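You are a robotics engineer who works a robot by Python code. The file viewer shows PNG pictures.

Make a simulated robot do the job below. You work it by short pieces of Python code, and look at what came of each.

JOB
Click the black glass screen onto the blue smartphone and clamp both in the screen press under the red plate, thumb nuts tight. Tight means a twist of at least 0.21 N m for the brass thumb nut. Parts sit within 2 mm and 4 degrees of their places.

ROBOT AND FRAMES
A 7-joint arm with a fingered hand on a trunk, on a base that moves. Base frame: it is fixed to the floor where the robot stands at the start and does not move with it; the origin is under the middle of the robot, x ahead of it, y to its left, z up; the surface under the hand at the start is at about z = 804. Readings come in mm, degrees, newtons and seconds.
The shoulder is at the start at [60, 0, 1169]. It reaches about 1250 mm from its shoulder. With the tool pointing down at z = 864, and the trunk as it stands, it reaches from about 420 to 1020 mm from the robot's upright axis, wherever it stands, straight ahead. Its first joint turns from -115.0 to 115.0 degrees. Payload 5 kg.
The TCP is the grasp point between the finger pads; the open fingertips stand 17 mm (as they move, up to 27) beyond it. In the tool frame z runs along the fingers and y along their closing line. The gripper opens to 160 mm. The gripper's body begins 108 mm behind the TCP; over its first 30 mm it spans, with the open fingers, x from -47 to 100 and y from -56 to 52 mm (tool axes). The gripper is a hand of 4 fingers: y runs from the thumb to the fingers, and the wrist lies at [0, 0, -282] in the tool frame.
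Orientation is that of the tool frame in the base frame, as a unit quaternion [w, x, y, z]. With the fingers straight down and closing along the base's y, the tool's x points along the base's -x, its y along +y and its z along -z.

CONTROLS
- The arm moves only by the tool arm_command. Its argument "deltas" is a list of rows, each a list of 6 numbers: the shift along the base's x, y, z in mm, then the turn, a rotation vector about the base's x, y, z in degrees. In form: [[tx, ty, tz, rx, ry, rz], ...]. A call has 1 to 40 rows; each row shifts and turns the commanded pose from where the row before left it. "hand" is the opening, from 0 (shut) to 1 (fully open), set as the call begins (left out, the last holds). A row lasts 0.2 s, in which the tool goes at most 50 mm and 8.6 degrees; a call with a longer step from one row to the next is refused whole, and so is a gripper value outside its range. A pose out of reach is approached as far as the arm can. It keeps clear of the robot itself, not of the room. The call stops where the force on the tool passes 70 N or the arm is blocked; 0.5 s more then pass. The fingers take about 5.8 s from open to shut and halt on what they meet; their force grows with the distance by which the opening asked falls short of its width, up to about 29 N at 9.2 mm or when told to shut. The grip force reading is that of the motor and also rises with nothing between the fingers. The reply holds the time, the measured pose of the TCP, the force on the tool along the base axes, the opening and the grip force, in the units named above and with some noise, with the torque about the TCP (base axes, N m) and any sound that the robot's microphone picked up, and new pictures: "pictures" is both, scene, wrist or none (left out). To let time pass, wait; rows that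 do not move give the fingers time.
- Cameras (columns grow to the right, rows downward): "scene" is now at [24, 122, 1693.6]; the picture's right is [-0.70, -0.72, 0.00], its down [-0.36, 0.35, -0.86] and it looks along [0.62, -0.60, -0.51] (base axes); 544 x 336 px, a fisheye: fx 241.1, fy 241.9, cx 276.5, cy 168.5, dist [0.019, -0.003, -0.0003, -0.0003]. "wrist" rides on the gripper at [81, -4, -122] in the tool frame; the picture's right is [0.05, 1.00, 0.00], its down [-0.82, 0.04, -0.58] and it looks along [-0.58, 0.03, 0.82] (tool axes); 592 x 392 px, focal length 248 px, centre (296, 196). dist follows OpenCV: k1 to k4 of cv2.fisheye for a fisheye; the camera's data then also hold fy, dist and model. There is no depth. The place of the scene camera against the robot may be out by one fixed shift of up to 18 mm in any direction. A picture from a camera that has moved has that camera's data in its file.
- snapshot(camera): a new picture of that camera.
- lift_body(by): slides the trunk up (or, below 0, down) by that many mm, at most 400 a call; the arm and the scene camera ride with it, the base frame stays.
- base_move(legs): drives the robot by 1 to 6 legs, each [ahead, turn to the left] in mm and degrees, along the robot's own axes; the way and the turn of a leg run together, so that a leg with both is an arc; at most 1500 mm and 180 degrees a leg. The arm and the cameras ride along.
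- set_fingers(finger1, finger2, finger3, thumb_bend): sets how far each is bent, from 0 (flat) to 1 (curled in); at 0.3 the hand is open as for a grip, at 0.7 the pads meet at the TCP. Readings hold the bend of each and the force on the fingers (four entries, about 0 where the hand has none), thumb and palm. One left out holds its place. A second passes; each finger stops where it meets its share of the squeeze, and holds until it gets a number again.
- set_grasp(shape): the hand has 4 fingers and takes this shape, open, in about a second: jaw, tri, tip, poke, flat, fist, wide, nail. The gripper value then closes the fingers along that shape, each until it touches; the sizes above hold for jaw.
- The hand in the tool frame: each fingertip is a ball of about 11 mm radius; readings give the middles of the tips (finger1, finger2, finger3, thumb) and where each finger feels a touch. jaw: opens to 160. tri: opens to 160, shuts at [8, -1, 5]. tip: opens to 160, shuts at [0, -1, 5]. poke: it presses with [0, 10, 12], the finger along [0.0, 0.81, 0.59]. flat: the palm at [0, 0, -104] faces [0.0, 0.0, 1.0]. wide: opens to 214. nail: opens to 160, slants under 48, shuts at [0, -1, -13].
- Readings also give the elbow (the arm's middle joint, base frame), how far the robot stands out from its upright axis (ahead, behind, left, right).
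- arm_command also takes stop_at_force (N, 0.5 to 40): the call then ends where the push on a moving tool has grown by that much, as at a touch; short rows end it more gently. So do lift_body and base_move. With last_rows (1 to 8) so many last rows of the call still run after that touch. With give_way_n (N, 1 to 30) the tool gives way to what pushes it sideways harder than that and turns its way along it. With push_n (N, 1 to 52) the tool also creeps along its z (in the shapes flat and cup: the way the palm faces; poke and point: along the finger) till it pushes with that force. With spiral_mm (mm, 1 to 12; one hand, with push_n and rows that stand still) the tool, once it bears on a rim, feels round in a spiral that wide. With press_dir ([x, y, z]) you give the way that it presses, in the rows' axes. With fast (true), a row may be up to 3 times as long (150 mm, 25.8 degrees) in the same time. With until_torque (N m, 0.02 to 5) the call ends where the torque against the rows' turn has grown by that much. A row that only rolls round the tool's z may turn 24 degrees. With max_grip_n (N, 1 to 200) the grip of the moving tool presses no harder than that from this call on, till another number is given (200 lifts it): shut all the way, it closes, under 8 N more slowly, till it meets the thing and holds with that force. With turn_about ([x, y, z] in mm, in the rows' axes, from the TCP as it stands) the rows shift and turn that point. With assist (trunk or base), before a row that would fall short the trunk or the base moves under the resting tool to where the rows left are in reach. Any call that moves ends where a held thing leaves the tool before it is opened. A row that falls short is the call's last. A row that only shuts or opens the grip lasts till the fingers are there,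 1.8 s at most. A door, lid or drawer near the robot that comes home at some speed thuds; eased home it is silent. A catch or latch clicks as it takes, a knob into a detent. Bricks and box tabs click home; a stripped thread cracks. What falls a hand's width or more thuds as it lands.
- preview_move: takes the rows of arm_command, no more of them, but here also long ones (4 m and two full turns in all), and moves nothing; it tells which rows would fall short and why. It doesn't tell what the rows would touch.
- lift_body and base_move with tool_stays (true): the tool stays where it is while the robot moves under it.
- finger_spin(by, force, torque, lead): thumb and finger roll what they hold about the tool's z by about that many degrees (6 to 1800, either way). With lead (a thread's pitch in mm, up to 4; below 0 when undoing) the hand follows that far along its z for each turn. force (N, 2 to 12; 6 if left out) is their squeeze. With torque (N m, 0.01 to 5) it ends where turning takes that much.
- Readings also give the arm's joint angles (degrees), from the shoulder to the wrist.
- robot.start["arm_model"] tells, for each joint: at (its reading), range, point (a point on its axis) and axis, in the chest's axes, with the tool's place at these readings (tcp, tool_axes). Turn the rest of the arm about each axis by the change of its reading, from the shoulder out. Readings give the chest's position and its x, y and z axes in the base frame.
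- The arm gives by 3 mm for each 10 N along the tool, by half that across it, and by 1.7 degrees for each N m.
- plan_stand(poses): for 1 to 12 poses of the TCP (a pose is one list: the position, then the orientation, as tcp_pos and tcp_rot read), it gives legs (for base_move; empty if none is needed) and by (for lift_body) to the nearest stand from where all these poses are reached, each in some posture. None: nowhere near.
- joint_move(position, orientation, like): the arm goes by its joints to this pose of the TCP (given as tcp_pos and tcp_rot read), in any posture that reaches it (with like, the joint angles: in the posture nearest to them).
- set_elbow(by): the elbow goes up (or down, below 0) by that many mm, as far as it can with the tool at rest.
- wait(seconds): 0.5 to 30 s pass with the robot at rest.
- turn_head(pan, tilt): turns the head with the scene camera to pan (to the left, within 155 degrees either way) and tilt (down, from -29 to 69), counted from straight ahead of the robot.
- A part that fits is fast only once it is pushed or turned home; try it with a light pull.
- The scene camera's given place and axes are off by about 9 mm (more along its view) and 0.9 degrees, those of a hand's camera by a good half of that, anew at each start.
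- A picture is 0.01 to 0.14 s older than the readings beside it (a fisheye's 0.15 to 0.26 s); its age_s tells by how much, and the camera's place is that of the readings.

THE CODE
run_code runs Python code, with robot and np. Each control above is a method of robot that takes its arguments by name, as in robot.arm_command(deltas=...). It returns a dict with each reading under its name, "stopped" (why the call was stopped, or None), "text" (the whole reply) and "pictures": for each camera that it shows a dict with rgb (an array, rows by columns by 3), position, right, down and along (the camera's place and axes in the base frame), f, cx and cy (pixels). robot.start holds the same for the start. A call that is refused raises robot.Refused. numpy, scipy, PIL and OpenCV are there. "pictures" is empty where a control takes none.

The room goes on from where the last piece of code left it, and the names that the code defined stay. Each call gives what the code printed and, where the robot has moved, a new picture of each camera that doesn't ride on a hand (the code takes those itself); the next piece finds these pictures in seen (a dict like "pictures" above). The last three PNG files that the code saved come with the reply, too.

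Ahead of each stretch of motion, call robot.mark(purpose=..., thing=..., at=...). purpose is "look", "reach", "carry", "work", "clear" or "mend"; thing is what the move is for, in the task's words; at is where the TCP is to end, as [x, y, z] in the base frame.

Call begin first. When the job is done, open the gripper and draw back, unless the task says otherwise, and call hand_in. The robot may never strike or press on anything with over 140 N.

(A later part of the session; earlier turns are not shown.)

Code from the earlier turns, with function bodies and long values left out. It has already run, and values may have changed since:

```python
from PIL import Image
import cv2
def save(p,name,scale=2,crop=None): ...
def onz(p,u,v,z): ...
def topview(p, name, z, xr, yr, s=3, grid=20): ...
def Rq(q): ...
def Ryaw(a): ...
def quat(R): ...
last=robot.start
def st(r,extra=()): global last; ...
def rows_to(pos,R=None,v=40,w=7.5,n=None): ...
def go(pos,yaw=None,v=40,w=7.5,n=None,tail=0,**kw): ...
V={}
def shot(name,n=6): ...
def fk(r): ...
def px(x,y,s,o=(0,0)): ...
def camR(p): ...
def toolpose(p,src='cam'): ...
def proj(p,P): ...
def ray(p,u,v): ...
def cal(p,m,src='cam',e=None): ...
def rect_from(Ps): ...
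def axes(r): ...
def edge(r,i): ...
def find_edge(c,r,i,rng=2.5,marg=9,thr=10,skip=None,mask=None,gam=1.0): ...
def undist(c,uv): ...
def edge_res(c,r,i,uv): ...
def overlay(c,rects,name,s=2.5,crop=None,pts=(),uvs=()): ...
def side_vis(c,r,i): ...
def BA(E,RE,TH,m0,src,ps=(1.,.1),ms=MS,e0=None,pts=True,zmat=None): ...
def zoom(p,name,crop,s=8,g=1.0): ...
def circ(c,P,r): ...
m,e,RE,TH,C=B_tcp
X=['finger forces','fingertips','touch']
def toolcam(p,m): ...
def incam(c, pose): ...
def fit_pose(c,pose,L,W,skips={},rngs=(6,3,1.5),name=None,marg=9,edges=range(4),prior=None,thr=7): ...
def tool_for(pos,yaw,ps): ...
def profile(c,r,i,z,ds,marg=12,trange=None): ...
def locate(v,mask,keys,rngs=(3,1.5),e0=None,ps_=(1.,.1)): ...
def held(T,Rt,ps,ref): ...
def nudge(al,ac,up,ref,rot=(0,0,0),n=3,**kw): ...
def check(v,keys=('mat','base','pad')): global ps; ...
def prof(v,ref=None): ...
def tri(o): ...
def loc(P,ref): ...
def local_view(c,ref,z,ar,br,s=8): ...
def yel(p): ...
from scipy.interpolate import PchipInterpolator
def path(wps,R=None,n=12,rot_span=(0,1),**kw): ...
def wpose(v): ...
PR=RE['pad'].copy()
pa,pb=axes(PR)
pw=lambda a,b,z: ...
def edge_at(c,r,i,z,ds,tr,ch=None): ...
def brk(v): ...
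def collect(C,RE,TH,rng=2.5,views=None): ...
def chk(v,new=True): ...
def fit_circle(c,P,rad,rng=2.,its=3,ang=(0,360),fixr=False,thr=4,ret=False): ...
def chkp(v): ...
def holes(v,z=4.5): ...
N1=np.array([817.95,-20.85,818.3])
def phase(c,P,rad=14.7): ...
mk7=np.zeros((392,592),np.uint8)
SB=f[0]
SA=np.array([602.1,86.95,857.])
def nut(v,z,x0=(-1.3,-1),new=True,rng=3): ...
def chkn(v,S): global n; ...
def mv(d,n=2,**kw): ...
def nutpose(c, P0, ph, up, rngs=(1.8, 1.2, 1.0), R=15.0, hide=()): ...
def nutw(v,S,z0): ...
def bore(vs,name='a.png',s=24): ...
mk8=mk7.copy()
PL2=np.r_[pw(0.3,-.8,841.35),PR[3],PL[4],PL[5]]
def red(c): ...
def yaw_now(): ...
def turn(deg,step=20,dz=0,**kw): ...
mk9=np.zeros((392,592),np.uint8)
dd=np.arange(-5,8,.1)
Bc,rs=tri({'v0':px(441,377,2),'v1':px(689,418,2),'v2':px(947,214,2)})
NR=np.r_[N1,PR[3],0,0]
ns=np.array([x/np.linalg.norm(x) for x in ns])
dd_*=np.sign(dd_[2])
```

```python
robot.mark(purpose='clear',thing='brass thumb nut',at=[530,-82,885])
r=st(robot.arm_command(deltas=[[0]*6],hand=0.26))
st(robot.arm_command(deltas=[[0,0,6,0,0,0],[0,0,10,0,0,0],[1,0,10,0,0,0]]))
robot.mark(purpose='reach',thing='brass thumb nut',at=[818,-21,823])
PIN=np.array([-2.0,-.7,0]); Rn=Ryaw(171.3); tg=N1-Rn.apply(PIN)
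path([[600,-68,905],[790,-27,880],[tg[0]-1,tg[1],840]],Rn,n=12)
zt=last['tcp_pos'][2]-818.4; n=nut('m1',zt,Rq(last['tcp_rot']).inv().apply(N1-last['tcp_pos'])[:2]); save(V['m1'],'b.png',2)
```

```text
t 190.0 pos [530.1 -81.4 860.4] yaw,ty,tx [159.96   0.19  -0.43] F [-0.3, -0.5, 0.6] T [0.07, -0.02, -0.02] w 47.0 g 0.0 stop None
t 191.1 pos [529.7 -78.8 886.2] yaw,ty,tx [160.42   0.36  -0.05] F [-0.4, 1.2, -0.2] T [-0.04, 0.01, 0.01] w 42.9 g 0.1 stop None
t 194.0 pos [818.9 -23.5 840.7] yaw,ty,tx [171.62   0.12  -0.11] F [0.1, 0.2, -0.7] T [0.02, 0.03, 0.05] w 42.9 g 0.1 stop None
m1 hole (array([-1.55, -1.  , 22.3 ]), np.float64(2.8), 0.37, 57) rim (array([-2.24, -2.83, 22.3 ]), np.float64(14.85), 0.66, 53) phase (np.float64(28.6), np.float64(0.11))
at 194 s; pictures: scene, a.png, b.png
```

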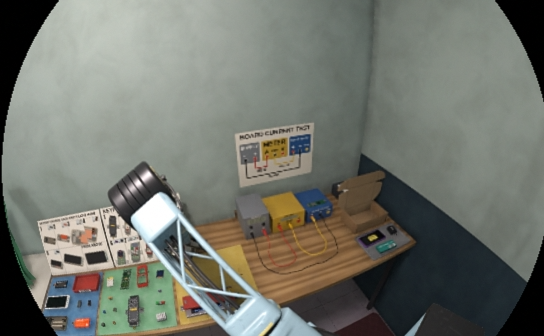

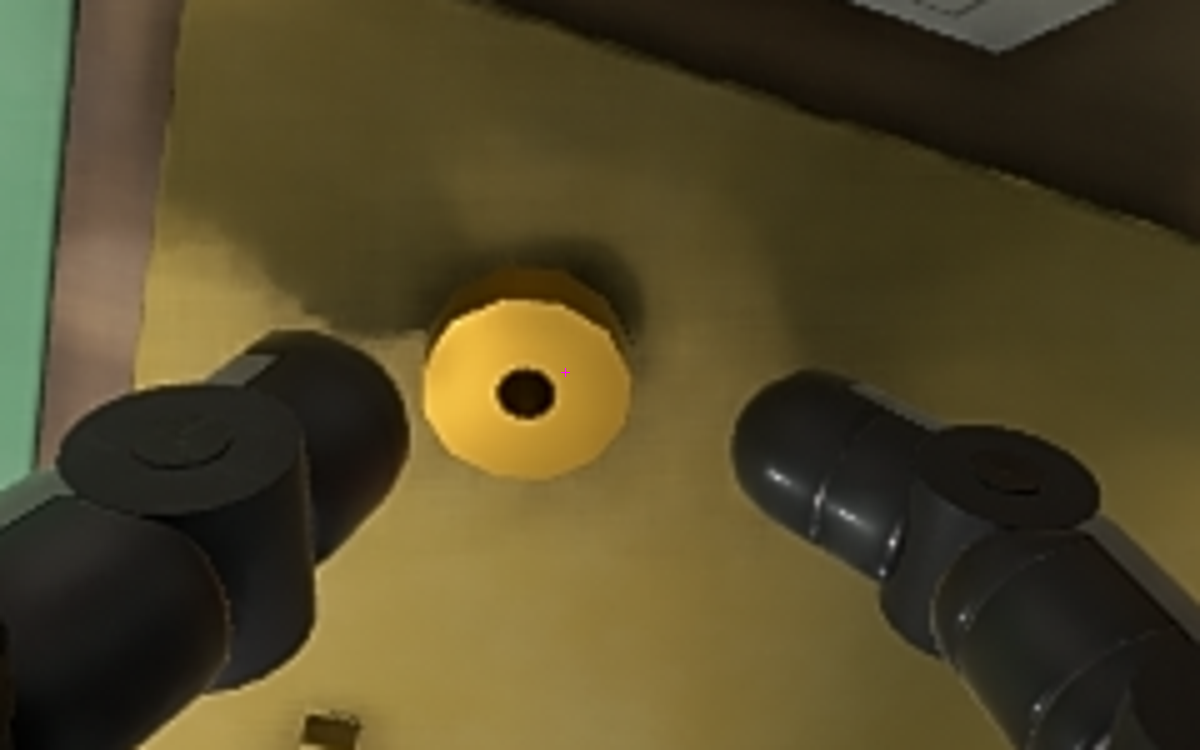

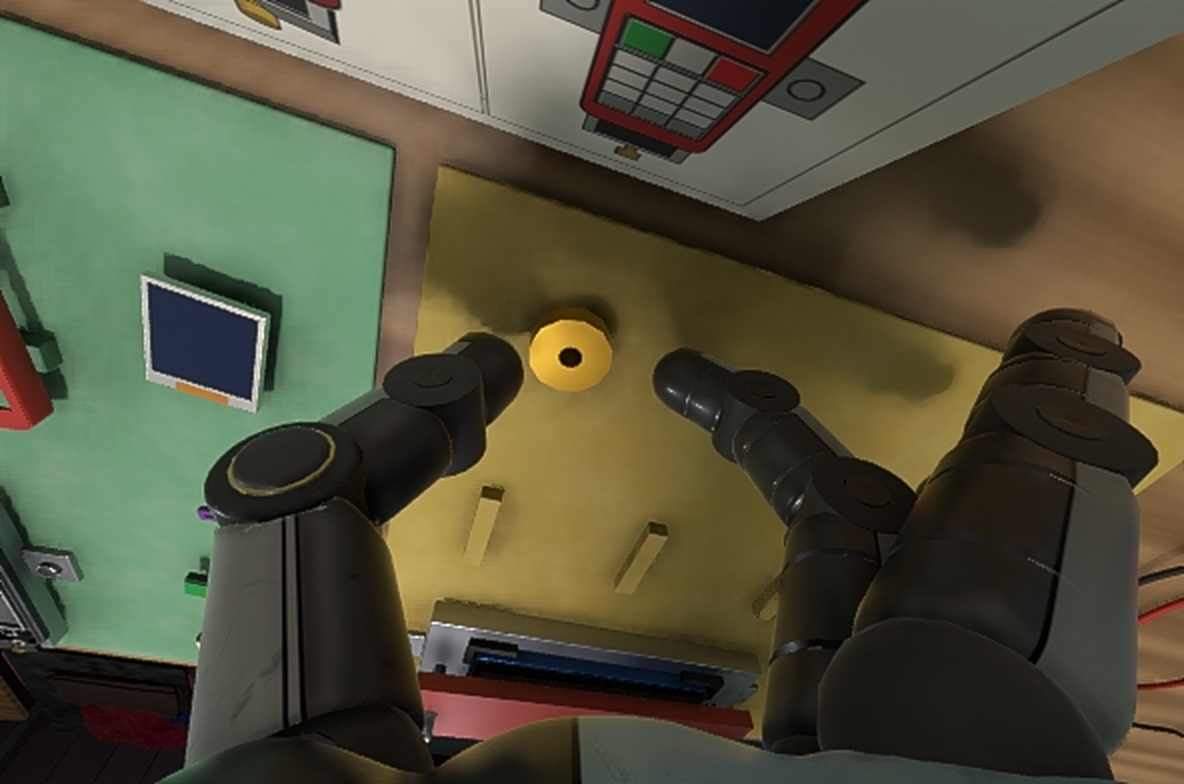

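```python
c=toolcam(V['m1'],m); g=onz(c,*px(526,393,5,(180,100)),zt); n=nut('m1',zt,g[:2],new=False,rng=2)
T,Rt=locate('m1',mk8,['mat'],rngs=(7,3,1.5),ps_=(3,.15)); print(Rt.inv().apply(N1-T))
d0=Rq(last['tcp_rot']).apply(np.r_[(n-PIN)[:2],0])*.85
r=mv([d0[0],d0[1],-5],3); zt=last['tcp_pos'][2]-818.4; n=nut('m2',zt,PIN[:2],rng=3.5)
```

```text
m1 hole (array([-5.45, -6.48, 22.3 ]), np.float64(4.2), 0.09, 72) rim (array([-5.35, -6.45, 22.3 ]), np.float64(14.92), 0.18, 72) phase (np.float64(17.0), np.float64(0.14))
locate m1 [ 0.96 -3.2  -1.1  -0.08  0.05 -0.4 ] cost 46.9 [('mat', 0, 180), ('mat', 2, 67)]
[-2.73 -5.57 21.29]
t 194.8 pos [816.9 -18.7 835.8] yaw,ty,tx [171.62   0.01  -0.11] F [0.4, 0.3, 0.8] T [-0.03, 0.01, 0.02] w 42.9 g 0.0 stop None
    finger forces [0.1, 0.0, 0.0, 0.0, 0.0, 0.0]
    fingertips [[29.5, 124.3, -15.0], [-0.9, 31.1, 5.6], [-30.3, 125.9, -14.7], [-0.1, -32.5, 3.9]]
    touch None
m2 hole (array([-2.41, -1.57, 17.4 ]), np.float64(4.16), 0.08, 72) rim (array([-2.38, -1.6 , 17.4 ]), np.float64(14.84), 0.17, 72) phase (np.float64(16.2), np.float64(0.18))
at 195 s; pictures: scene, a.png
```

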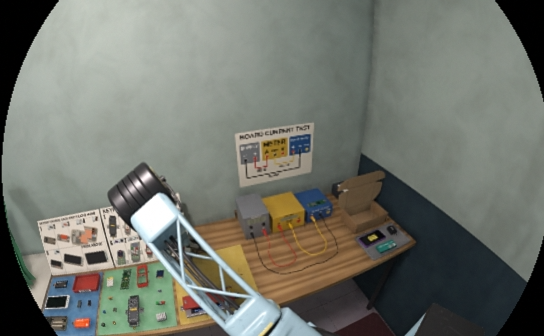

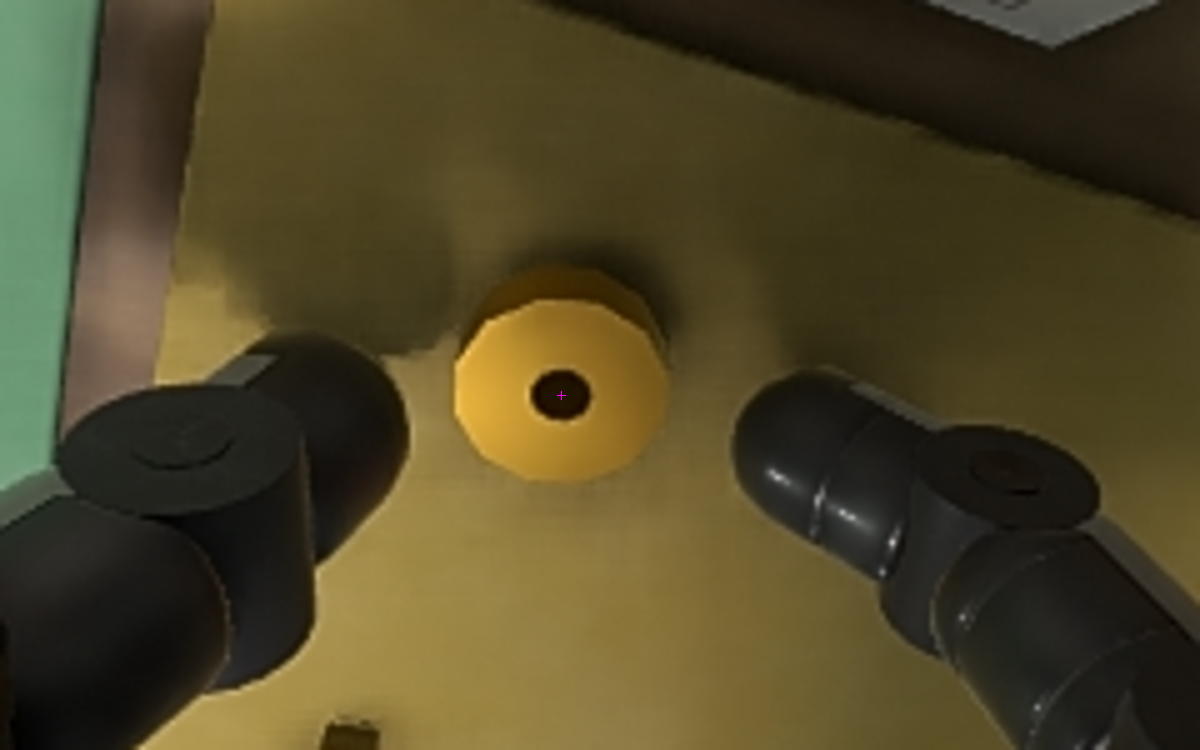

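```python
r=st(robot.arm_command(deltas=[[0,.2,-3,0,0,0]]*3+[[0,0,-1.5,0,0,0]]*7,stop_at_force=3),X)
n=nut('m3',4.3,(-1.8,-1),rng=3.5)
if abs(n[0]+1.7)<2 and last['tcp_pos'][2]<825.5:
    r=st(robot.arm_command(deltas=[[0]*6]*2,hand=0,max_grip_n=9),X); n=nut('m4',4.3,n[:2]); print(nutpose(toolcam(V['m4'],m),n,15,.3))
```

```text
t 196.9 pos [817.  -17.  822.3] yaw,ty,tx [171.62   0.    -0.  ] F [-0.3, 0.0, 1.0] T [0.03, 0.0, 0.02] w 42.9 g 0.0 stop stopped in row 8: the force on the tool changed by as much as was asked; the commanded pose now lies on the row's line, as far along as the tool got
    finger forces [0.0, 0.0, 0.1, 0.1, 0.8, 0.1]
    fingertips [[29.5, 124.3, -15.0], [-0.9, 31.1, 5.6], [-30.3, 125.9, -14.7], [-0.1, -32.5, 3.9]]
    touch [None, None, None, [-1.4, -37.5, 19.0]]
m3 hole (array([-1.98,  0.48,  4.3 ]), np.float64(4.21), 0.09, 72) rim (array([-1.95,  0.55,  4.3 ]), np.float64(14.9), 0.36, 70) phase (np.float64(17.0), np.float64(0.17))
t 198.8 pos [816.9 -16.9 822.3] yaw,ty,tx [171.62   0.    -0.  ] F [-0.1, 0.3, 0.6] T [0.05, 0.03, 0.0] w 26.0 g 8.9 stop None
    finger forces [0.0, 7.1, 0.1, 0.0, 7.8, 0.0]
    fingertips [[30.2, 108.7, -2.2], [0.0, 22.5, 6.0], [-30.1, 107.3, -2.0], [0.1, -24.1, 4.1]]
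    touch [None, [1.4, 14.9, 6.3], None, [-0.6, -14.1, 5.1]]
m4 hole (array([-2.13,  0.68,  4.3 ]), np.float64(4.26), 0.08, 72) rim (array([-2.3 ,  0.67,  4.3 ]), np.float64(14.79), 0.48, 71) phase (np.float64(12.9), np.float64(0.08))
(array([-2.83,  0.9 ,  5.18,  3.27, -2.87, 13.75]), 0.37, 58)
at 199 s; pictures: scene, a.png
```

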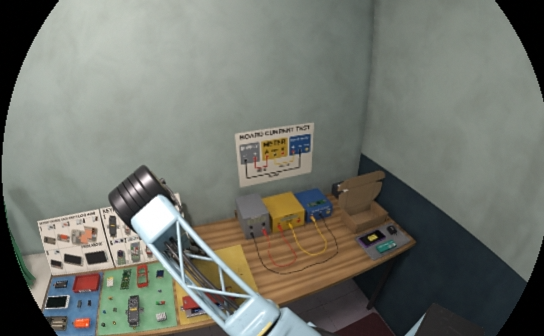

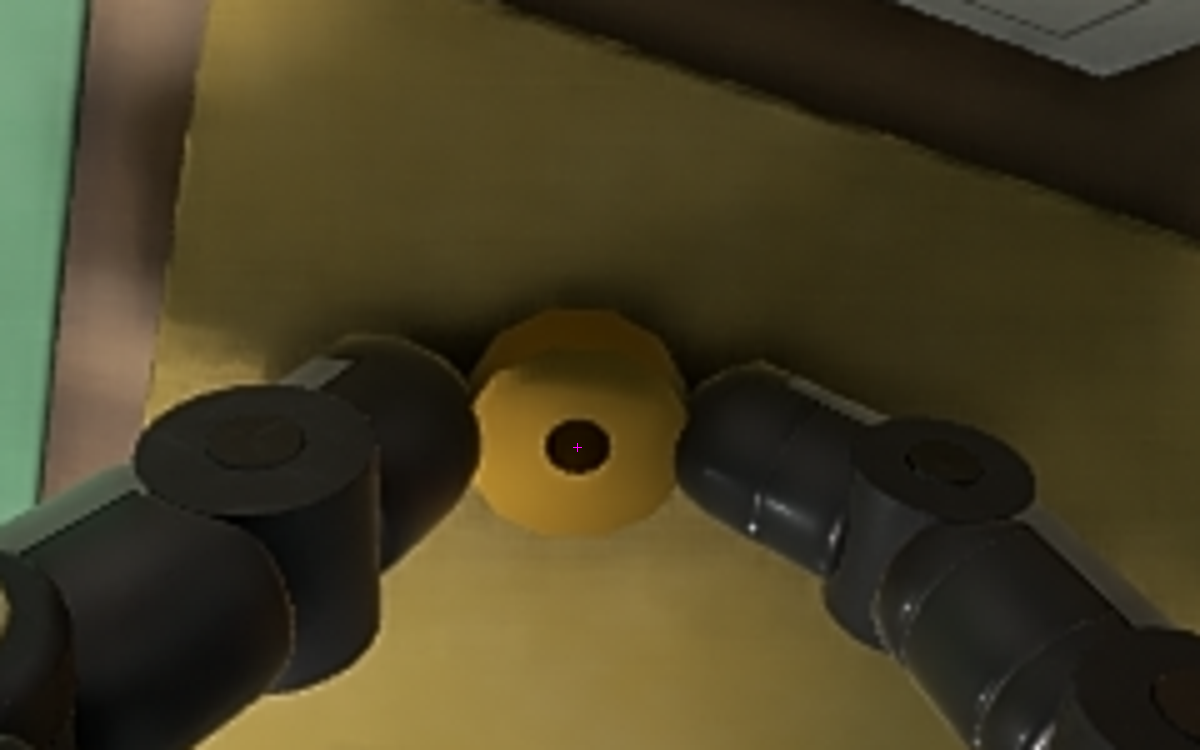

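```python
def path2(wps,rz,n,span,**kw):
    P=np.vstack([last['tcp_pos'],wps]).astype(float); s=np.r_[0,np.cumsum(np.linalg.norm(np.diff(P,axis=0),axis=1))]; s/=s[-1]
    t=np.linspace(0,1,n+1); u=1-(1-t)**1.7; Q=PchipInterpolator(s,P)(u); f=np.clip((t-span[0])/(span[1]-span[0]),0,1)
    return np.hstack([np.diff(Q,axis=0),np.diff(f)[:,None]*np.array([0,0,rz])]).tolist()
robot.mark(purpose='carry',thing='brass thumb nut',at=[602,86,865])
r=st(robot.arm_command(deltas=[[0,0,2,0,0,0],[0,0,4,0,0,0],[-1,0,7,0,0,0]]),X); n=nut('m5',4.3,n[:2])
if r['stopped'] is None and abs(n[0]+2.1)<1.2:
    Rn=Ryaw(66.3); tg=SA-Rn.apply([n[0],n[1],0])+[1,0,0]
    rows=path2([[785,-3,870],[720,30,892],[tg[0],tg[1],883]],426.3-171.6,34,(.11,1)); print(robot.preview_move(deltas=rows)['text'])
    r=st(robot.arm_command(deltas=rows),X+['joint angles',"joints allow a turn about the tool's z of"])
    n=nut('m6',4.3,n[:2]); T,Rt=locate('m6',mk7,['mat','base','br'],rngs=(6,3,1.5),ps_=(2.5,.12)); P=T+Rt.apply(n+[0,0,14.2]); print(P-SA, nutpose(toolcam(V['m6'],m),n,15,.3))
    overlay(C['m6'],[RE['base'],RE['mat'],RE['br']],'b.png',2.5,pts=[SA,P])
```

```text
t 199.9 pos [815.8 -16.4 834.9] yaw,ty,tx [171.62   0.    -0.  ] F [-0.3, -0.3, -0.6] T [0.0, -0.01, 0.0] w 26.0 g 8.8 stop None
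    finger forces [0.0, 7.3, 0.1, 0.0, 7.3, 0.0]
    fingertips [[30.4, 96.6, 3.6], [0.0, 22.5, 6.0], [-29.6, 93.7, 3.7], [0.1, -24.1, 4.1]]
    touch [None, [1.4, 15.0, 6.6], None, [-0.7, -13.8, 3.9]]
m5 hole (array([-2.09,  0.69,  4.3 ]), np.float64(4.25), 0.08, 72) rim (array([-2.09,  0.7 ,  4.3 ]), np.float64(14.7), 0.49, 71) phase (np.float64(12.5), np.float64(0.07))
every row is in reach
fingertips at the last pose, as now bent (base frame): [[504.0, 95.0, 879.0], [582.0, 94.0, 877.0], [529.0, 150.0, 879.0], [625.0, 75.0, 879.0]]
t 207.2 pos [603.5  85.5 883.2] yaw,ty,tx [66.33  0.07 -0.32] F [0.5, 0.3, -0.6] T [0.0, -0.01, 0.01] w 26.0 g 8.8 stop None
    finger forces [0.0, 7.2, 0.1, 0.1, 7.1, 0.0]
    fingertips [[30.2, 94.8, 5.1], [0.0, 22.5, 6.0], [-29.6, 93.7, 3.7], [0.1, -24.1, 4.1]]
    touch [None, [1.3, 15.6, 5.9], None, [-1.4, -14.2, 4.0]]
    joint angles [20.1, 39.6, 35.5, 120.7, -43.3, 33.1, -109.3]
    joints allow a turn about the tool's z of [360.0, -80.0]
m6 hole (array([-2.11,  0.69,  4.3 ]), np.float64(4.25), 0.08, 72) rim (array([-1.97,  0.69,  4.3 ]), np.float64(14.72), 0.43, 72) phase (np.float64(11.9), np.float64(0.08))
locate m6 [-0.26 -2.89 -0.41  0.03 -0.03  0.15] cost 83.1 [('mat', 1, 127), ('mat', 2, 96), ('base', 0, 107), ('base', 1, 115), ('base', 2, 23), ('br', 0, 25), ('br', 1, 24), ('br', 2, 7), ('br', 2, 7)]
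[ 1.34 -2.23  7.28] (array([-2.46,  0.75,  5.22,  1.52, -2.24, 13.36]), 0.27, 60)
at 207 s; pictures: scene, a.png, b.png
```

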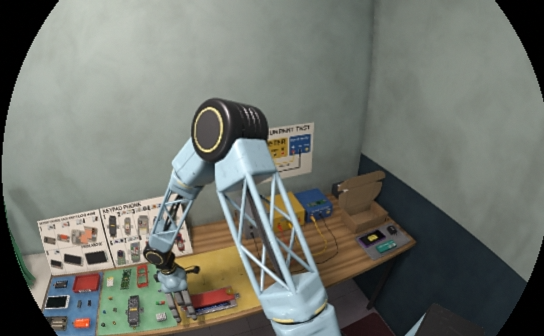

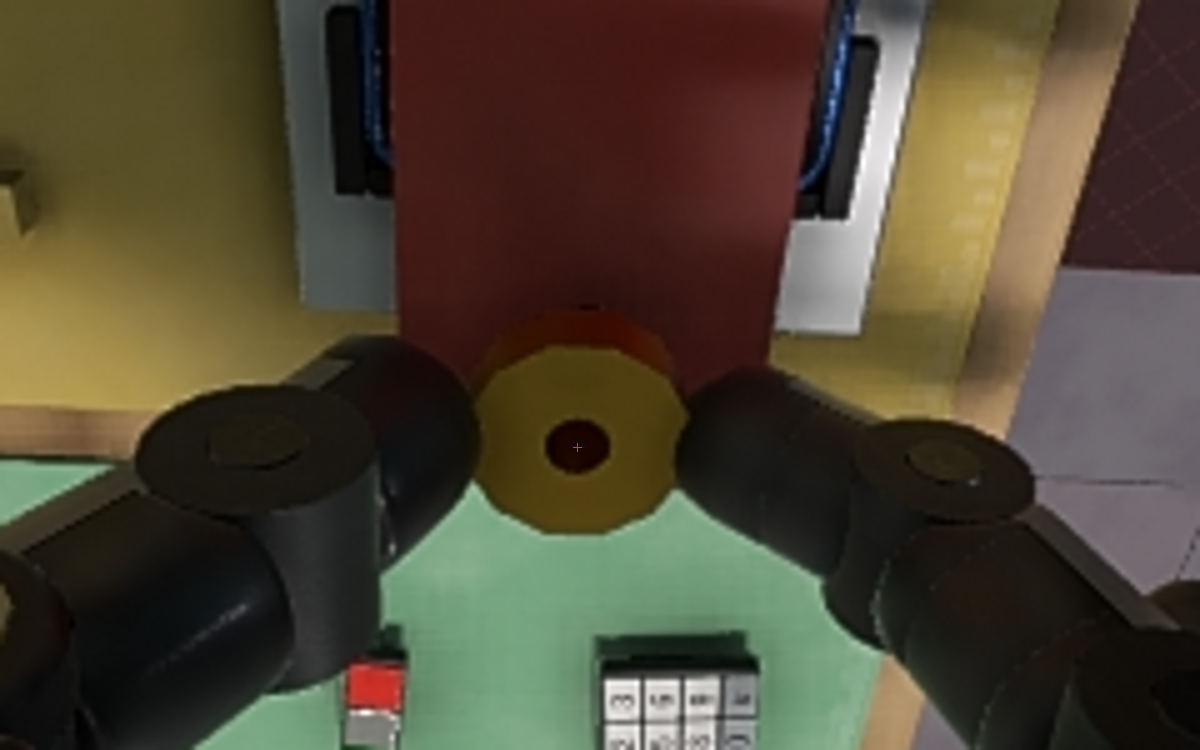

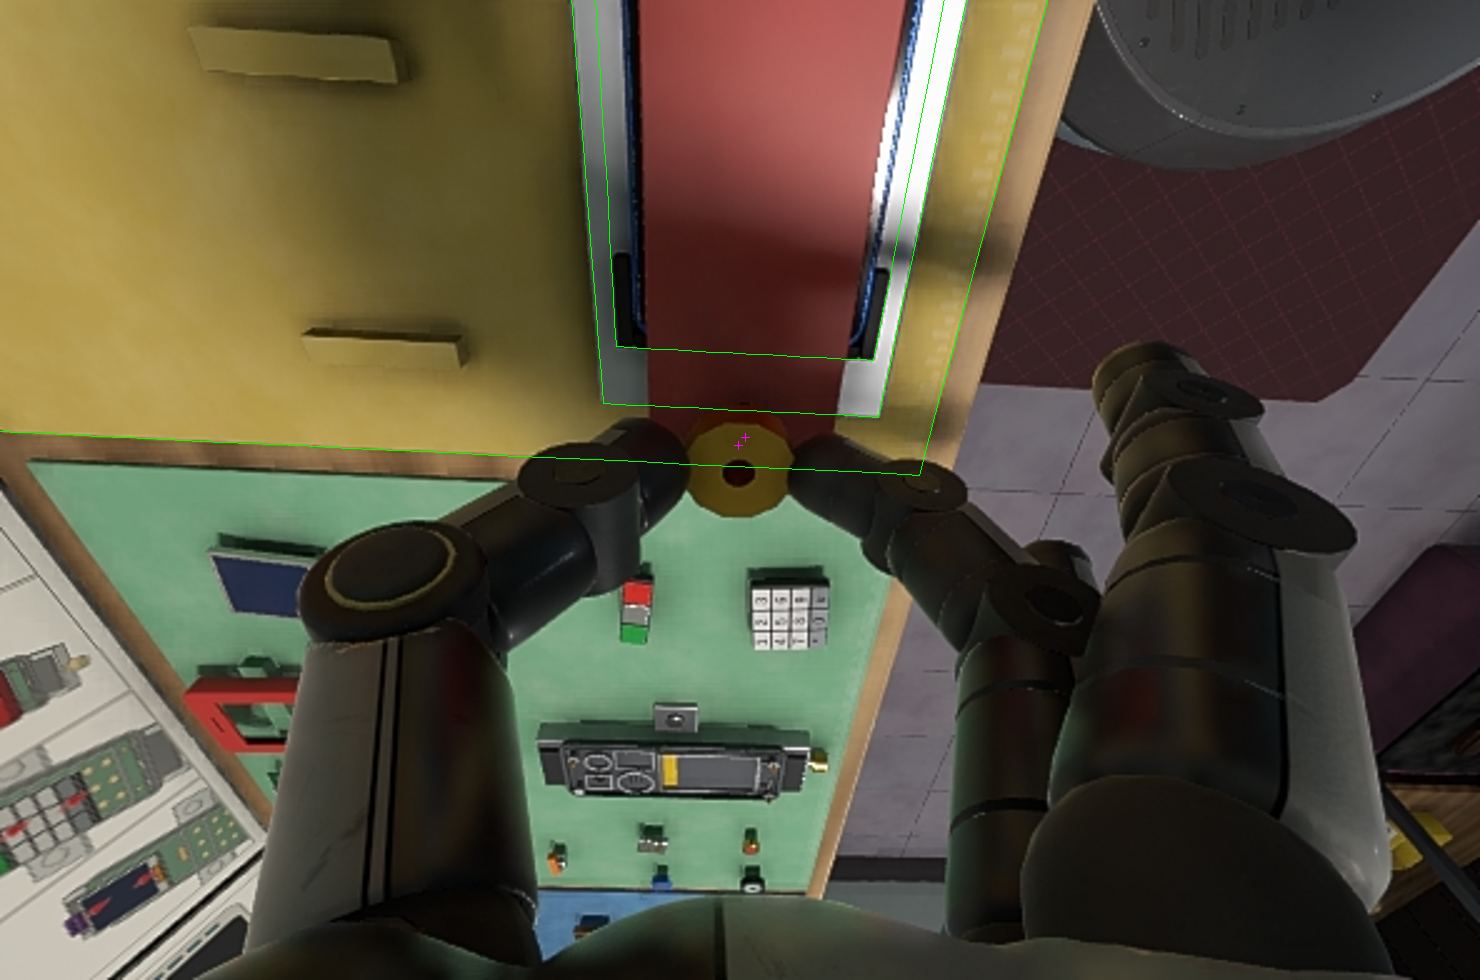

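```python
def chkn(v,S,e0=None):
    global n
    n=nut(v,4.3,n[:2],rng=2); T,Rt=locate(v,mk7,['mat','base','br'],e0=e0,ps_=(2.5,.12)); P=T+Rt.apply(n+[0,0,14.2]); print('nut bottom - stud top',P-S,nutpose(toolcam(V[v],m),n,13,.3)); return P-S
r=mv([-.9,2.2,-4.5],3,stop_at_force=2); d=chkn('m7',SA,e['m6'])
```

```text
t 208.2 pos [601.5  85.3 879. ] yaw,ty,tx [66.08  0.03 -0.16] F [1.0, -0.8, -1.2] T [0.0, 0.01, 0.01] w 26.0 g 9.3 stop None
    finger forces [0.1, 7.2, 0.0, 0.1, 7.2, 0.0]
    fingertips [[30.2, 94.8, 5.1], [0.0, 22.5, 6.0], [-29.6, 93.7, 3.7], [0.1, -24.1, 4.1]]
    touch [None, [0.9, 14.8, 6.0], None, [-1.3, -13.3, 3.6]]
m7 hole (array([-2.1 ,  0.68,  4.3 ]), np.float64(4.25), 0.08, 72) rim (array([-1.96,  0.72,  4.3 ]), np.float64(14.73), 0.45, 72) phase (np.float64(11.7), np.float64(0.06))
locate m7 [-0.26 -1.93 -0.69  0.   -0.03  0.14] cost 68.6 [('mat', 1, 126), ('mat', 2, 93), ('base', 0, 111), ('base', 1, 117), ('br', 0, 26), ('br', 1, 25), ('br', 2, 7), ('br', 2, 7)]
nut bottom - stud top [-0.63 -1.44  2.8 ] (array([-2.  ,  0.74,  4.48,  1.43, -1.63, 13.29]), 0.28, 60)
at 208 s; pictures: scene, a.png
```

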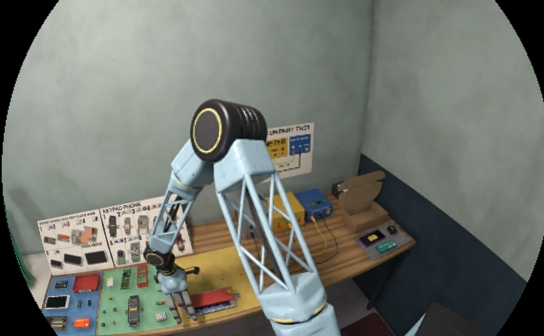

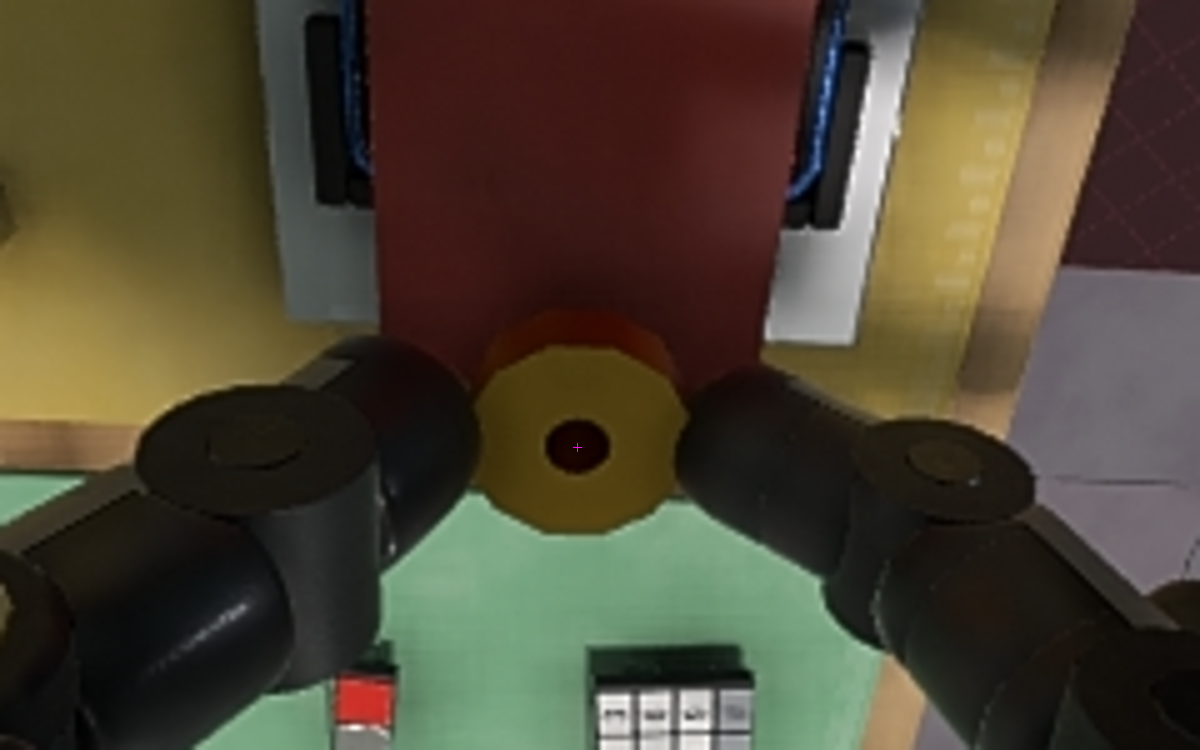

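```python
r=mv([.8,1.8,-1.5],2,stop_at_force=2); d=chkn('m8',SA,e['m7'])
err=d[:2]-[.25,.5]
if np.linalg.norm(err)<1.3:
    r=st(robot.arm_command(deltas=[[float(-err[0]*.9),float(-err[1]*.9),-.3,0,0,0]]+[[0,0,-.8,0,0,0]]*5+[[0,0,-1.3,0,0,0]]*9,stop_at_force=2),X); d=chkn('m9',SA,e['m8'])
```

```text
t 209.0 pos [604.2  86.3 876.6] yaw,ty,tx [66.08  0.13 -0.22] F [0.2, -0.6, -0.6] T [0.01, -0.01, -0.03] w 26.0 g 8.4 stop None
    finger forces [0.0, 7.2, 0.0, 0.1, 7.2, 0.0]
    fingertips [[30.2, 94.8, 5.1], [0.0, 22.5, 6.0], [-29.6, 93.7, 3.7], [0.1, -24.1, 4.1]]
    touch [None, [1.1, 14.6, 5.8], None, [-1.8, -13.7, 5.1]]
m8 hole (array([-2.09,  0.67,  4.3 ]), np.float64(4.25), 0.08, 72) rim (array([-1.96,  0.75,  4.3 ]), np.float64(14.74), 0.44, 72) phase (np.float64(12.5), np.float64(0.05))
locate m8 [-1.2  -1.13 -0.63 -0.01 -0.09  0.17] cost 69.0 [('mat', 1, 126), ('mat', 2, 92), ('base', 0, 110), ('base', 1, 117), ('base', 2, 9), ('br', 0, 27), ('br', 1, 26), ('br', 2, 9), ('br', 2, 7)]
nut bottom - stud top [1.11 0.33 0.46] (array([-1.98,  0.76,  4.47,  1.37, -1.7 , 13.13]), 0.28, 60)
t 212.4 pos [600.9  89.2 865. ] yaw,ty,tx [66.08  0.13 -0.22] F [-0.2, 0.3, -0.2] T [-0.01, 0.05, -0.02] w 26.0 g 8.4 stop stopped in row 15: the force on the tool changed by as much as was asked; the commanded pose now lies on the row's line, as far along as the tool got
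    finger forces [0.0, 7.7, 0.1, 0.0, 7.3, 0.1]
    fingertips [[30.2, 94.8, 5.1], [0.0, 22.5, 6.0], [-29.6, 93.7, 3.7], [0.1, -24.1, 4.1]]
    touch [None, [1.5, 14.8, 6.2], None, [-1.6, -13.5, 3.5]]
m9 hole (array([-2.24,  0.62,  4.3 ]), np.float64(4.26), 0.08, 72) rim (array([-2.2 ,  0.68,  4.3 ]), np.float64(14.77), 0.47, 72) phase (np.float64(7.9), np.float64(0.04))
locate m9 [-2.09 -5.56  5.75 -0.05  0.25  0.01] cost 49.9 [('mat', 1, 37), ('mat', 2, 86), ('base', 0, 91), ('base', 1, 7), ('br', 1, 6), ('br', 2, 10)]
nut bottom - stud top [-3.07 -1.1  -4.76] (array([-3.04,  0.75,  5.63,  0.74, -3.9 , 12.58]), 0.36, 60)
at 212 s; pictures: scene, a.png
```

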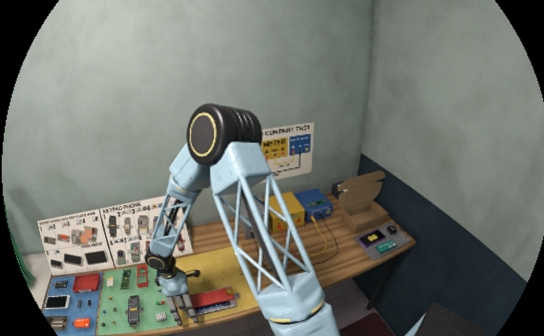

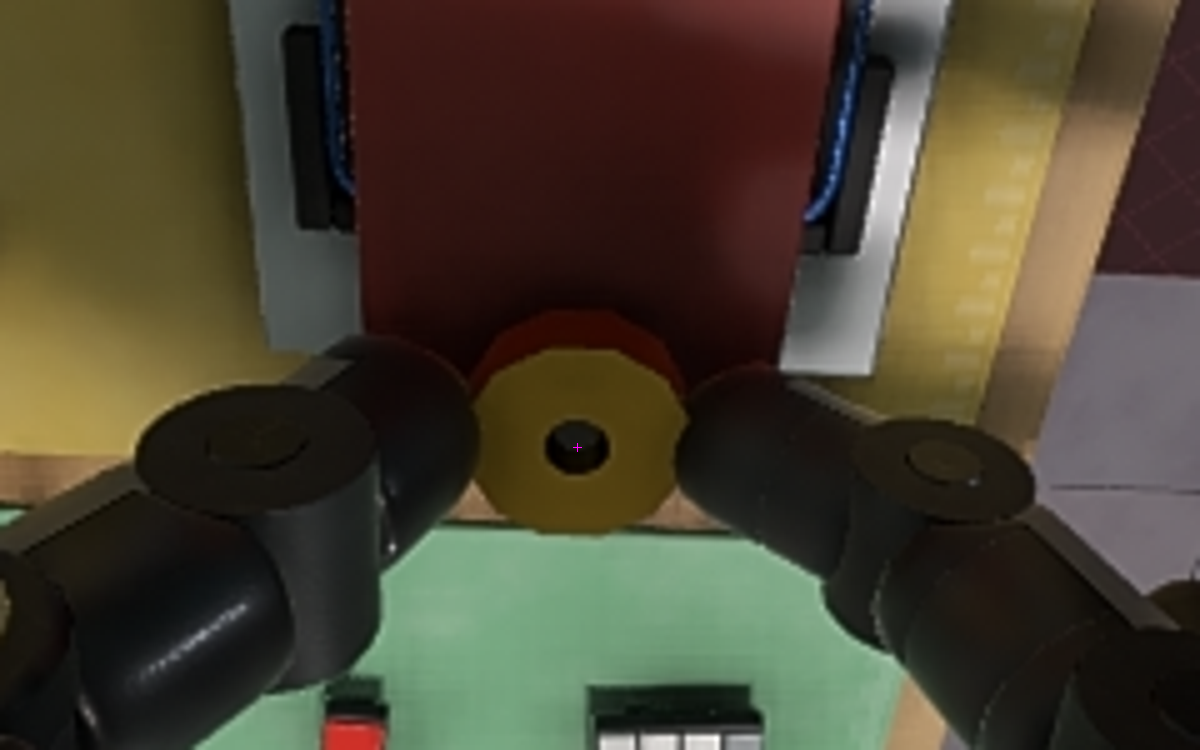

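```python
robot.mark(purpose='work',thing='brass thumb nut',at=[602,87,860])
r=turn(-360,20,dz=-1.6,until_torque=0.12)
p=shot('m10'); bore(['m9','m10']); save(p,'b.png',2)
```

```text
t 216.4 pos [602.2  88.7 864.5] yaw,ty,tx [66.08 -0.16 -0.03] F [-1.9, -0.7, 1.0] T [0.03, 0.0, 0.0] w 25.8 g 8.7 stop None
    finger forces [0.0, 7.8, 0.0, 0.1, 7.3, 0.1]
    fingertips [[30.2, 94.8, 5.1], [0.0, 22.5, 6.0], [-29.6, 93.7, 3.7], [0.1, -24.1, 4.1]]
    touch [None, [0.8, 15.5, 5.8], None, [-0.8, -13.4, 3.8]]
    joint angles [-48.4, 48.4, -48.7, 120.9, 60.8, 40.0, 161.4]
    joints allow a turn about the tool's z of [20.0, -360.0]
    heard pop
m9 [-2.2   0.67  4.3 ]
m10 [-1.76  0.66  4.3 ]
at 216 s; pictures: scene, a.png, b.png
```

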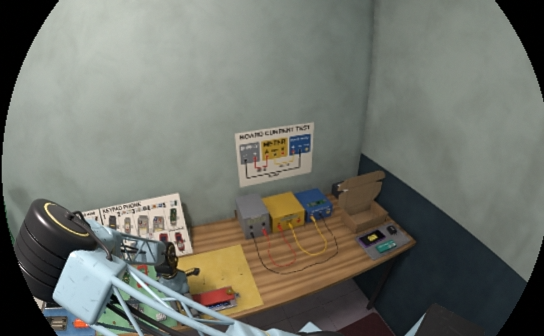

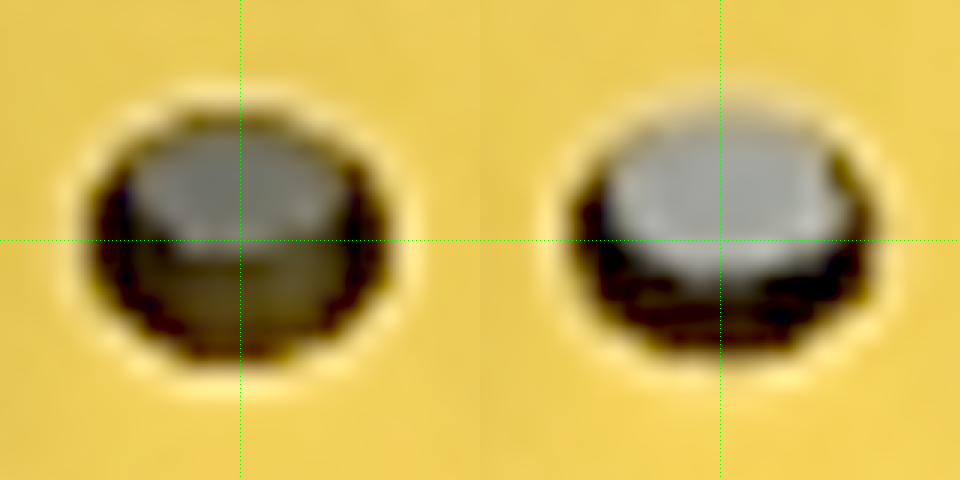

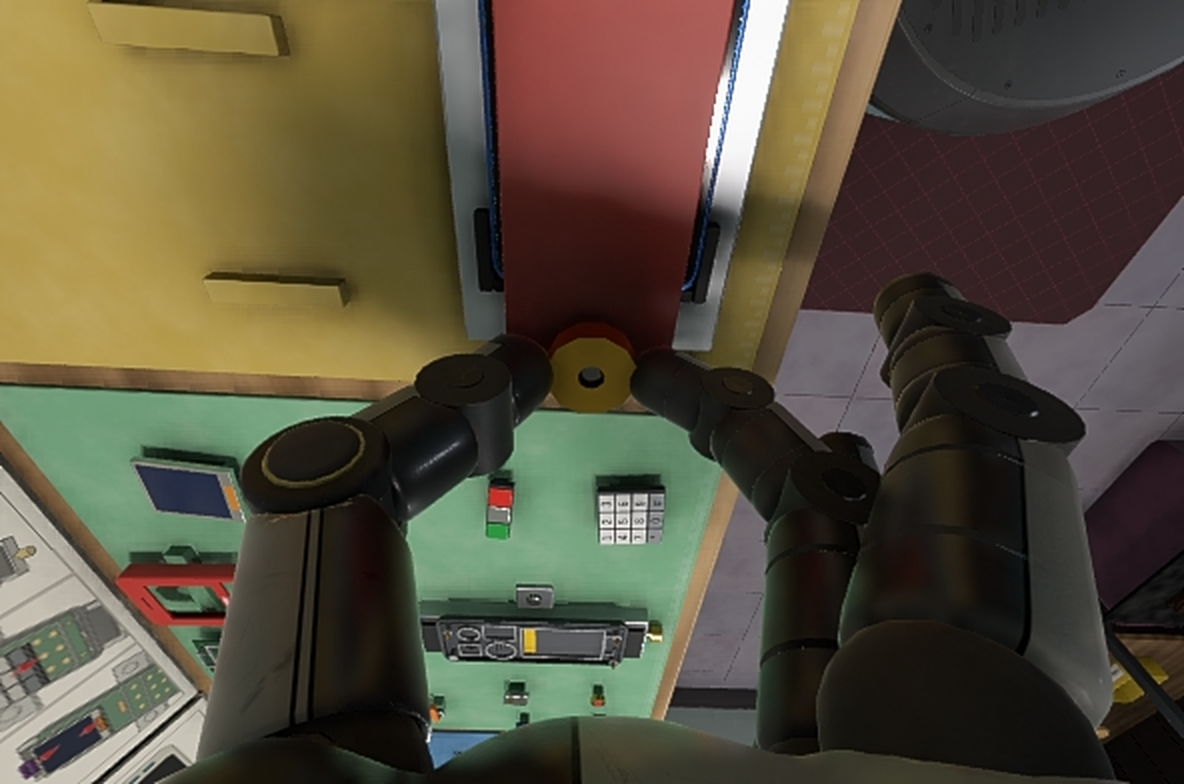

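```python
print(last['text'])
for v in('m9','m10'): locate(v,mk7,['mat','base','br'],rngs=(6,3,1.5),ps_=(2.5,.12)); print(loc(C[v]['position'],PR))
Image.fromarray(np.hstack([local_view(C[v],PR,827,(-10,110),(-50,50),7) for v in('m9','m10')])).save('a.png')
dd=np.arange(-4,4,.1)
for v in('m8','m9','m10'):
    print(v,[(edge_at(red(C[v]),PL2,0,841.35,dd,tr),edge_at(red(C[v]),PL2,1,841.35,dd,tr)) for tr in((0,25),(25,50),(50,75))])
Image.fromarray(np.vstack([V['m9']['rgb'],V['m10']['rgb']])).resize((1036,1372),Image.BICUBIC).save('b.png')
```

```text
time: 216.4
tcp_pos: [602.2, 88.7, 864.5]
tcp_rot: [0.001, -0.545, 0.838, -0.001]
ft_force: [-1.9, -0.7, 1.0]
ft_torque: [0.03, 0.0, 0.0]
gripper_width: 25.8
grip_force: 8.7
shape: tip
bend: [0.26, 0.64, 0.27, 0.64]
finger forces: [0.0, 7.8, 0.0, 0.1, 7.3, 0.1]
fingertips: [[30.2, 94.8, 5.1], [0.0, 22.5, 6.0], [-29.6, 93.7, 3.7], [0.1, -24.1, 4.1]]
touch: [-, [0.8, 15.5, 5.8], -, [-0.8, -13.4, 3.8]]
joint angles: [-48.4, 48.4, -48.7, 120.9, 60.8, 40.0, 161.4]
elbow: [343.3, 266.2, 1480.7]
joints allow a turn about the tool's z of: [20.0, -360.0]
trunk travel left (down, up): [-524.0, 466.0]
robot x, y, heading: [-1.4, 1.8, -0.0]
stands out: [681.0, 310.0, 363.0, 350.0]
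chest position: [0.1, 0.4, 1172.6]
chest axes: [[1.0, -0.0002, -0.0001], [0.0002, 1.0, 0.0001], [0.0001, -0.0001, 1.0]]
head pan, tilt: [-44.1, 30.4]
heard: pop
locate m9 [ 1.08 -3.55 -1.46  0.04 -0.13  0.13] cost 82.8 [('mat', 1, 125), ('mat', 2, 123), ('base', 0, 114), ('base', 1, 122), ('br', 0, 30), ('br', 1, 29), ('br', 2, 8), ('br', 2, 8)]
[  3.51   4.45 993.33]
locate m10 [ 0.12 -2.74 -1.98  0.01 -0.24  0.43] cost 102.1 [('mat', 1, 126), ('mat', 2, 126), ('base', 0, 114), ('base', 1, 121), ('br', 0, 30), ('br', 1, 30), ('br', 2, 8), ('br', 2, 9)]
[  3.28   4.4  991.88]
m8 [(2.1, -0.7), (2.3, 0.2), (2.4, 0.2)]
m9 [(2.0, -0.6), (2.1, 0.2), (2.3, 0.2)]
m10 [(1.7, -0.9), (1.9, 0.1), (2.0, 0.1)]
at 216 s; pictures: a.png, b.png
```

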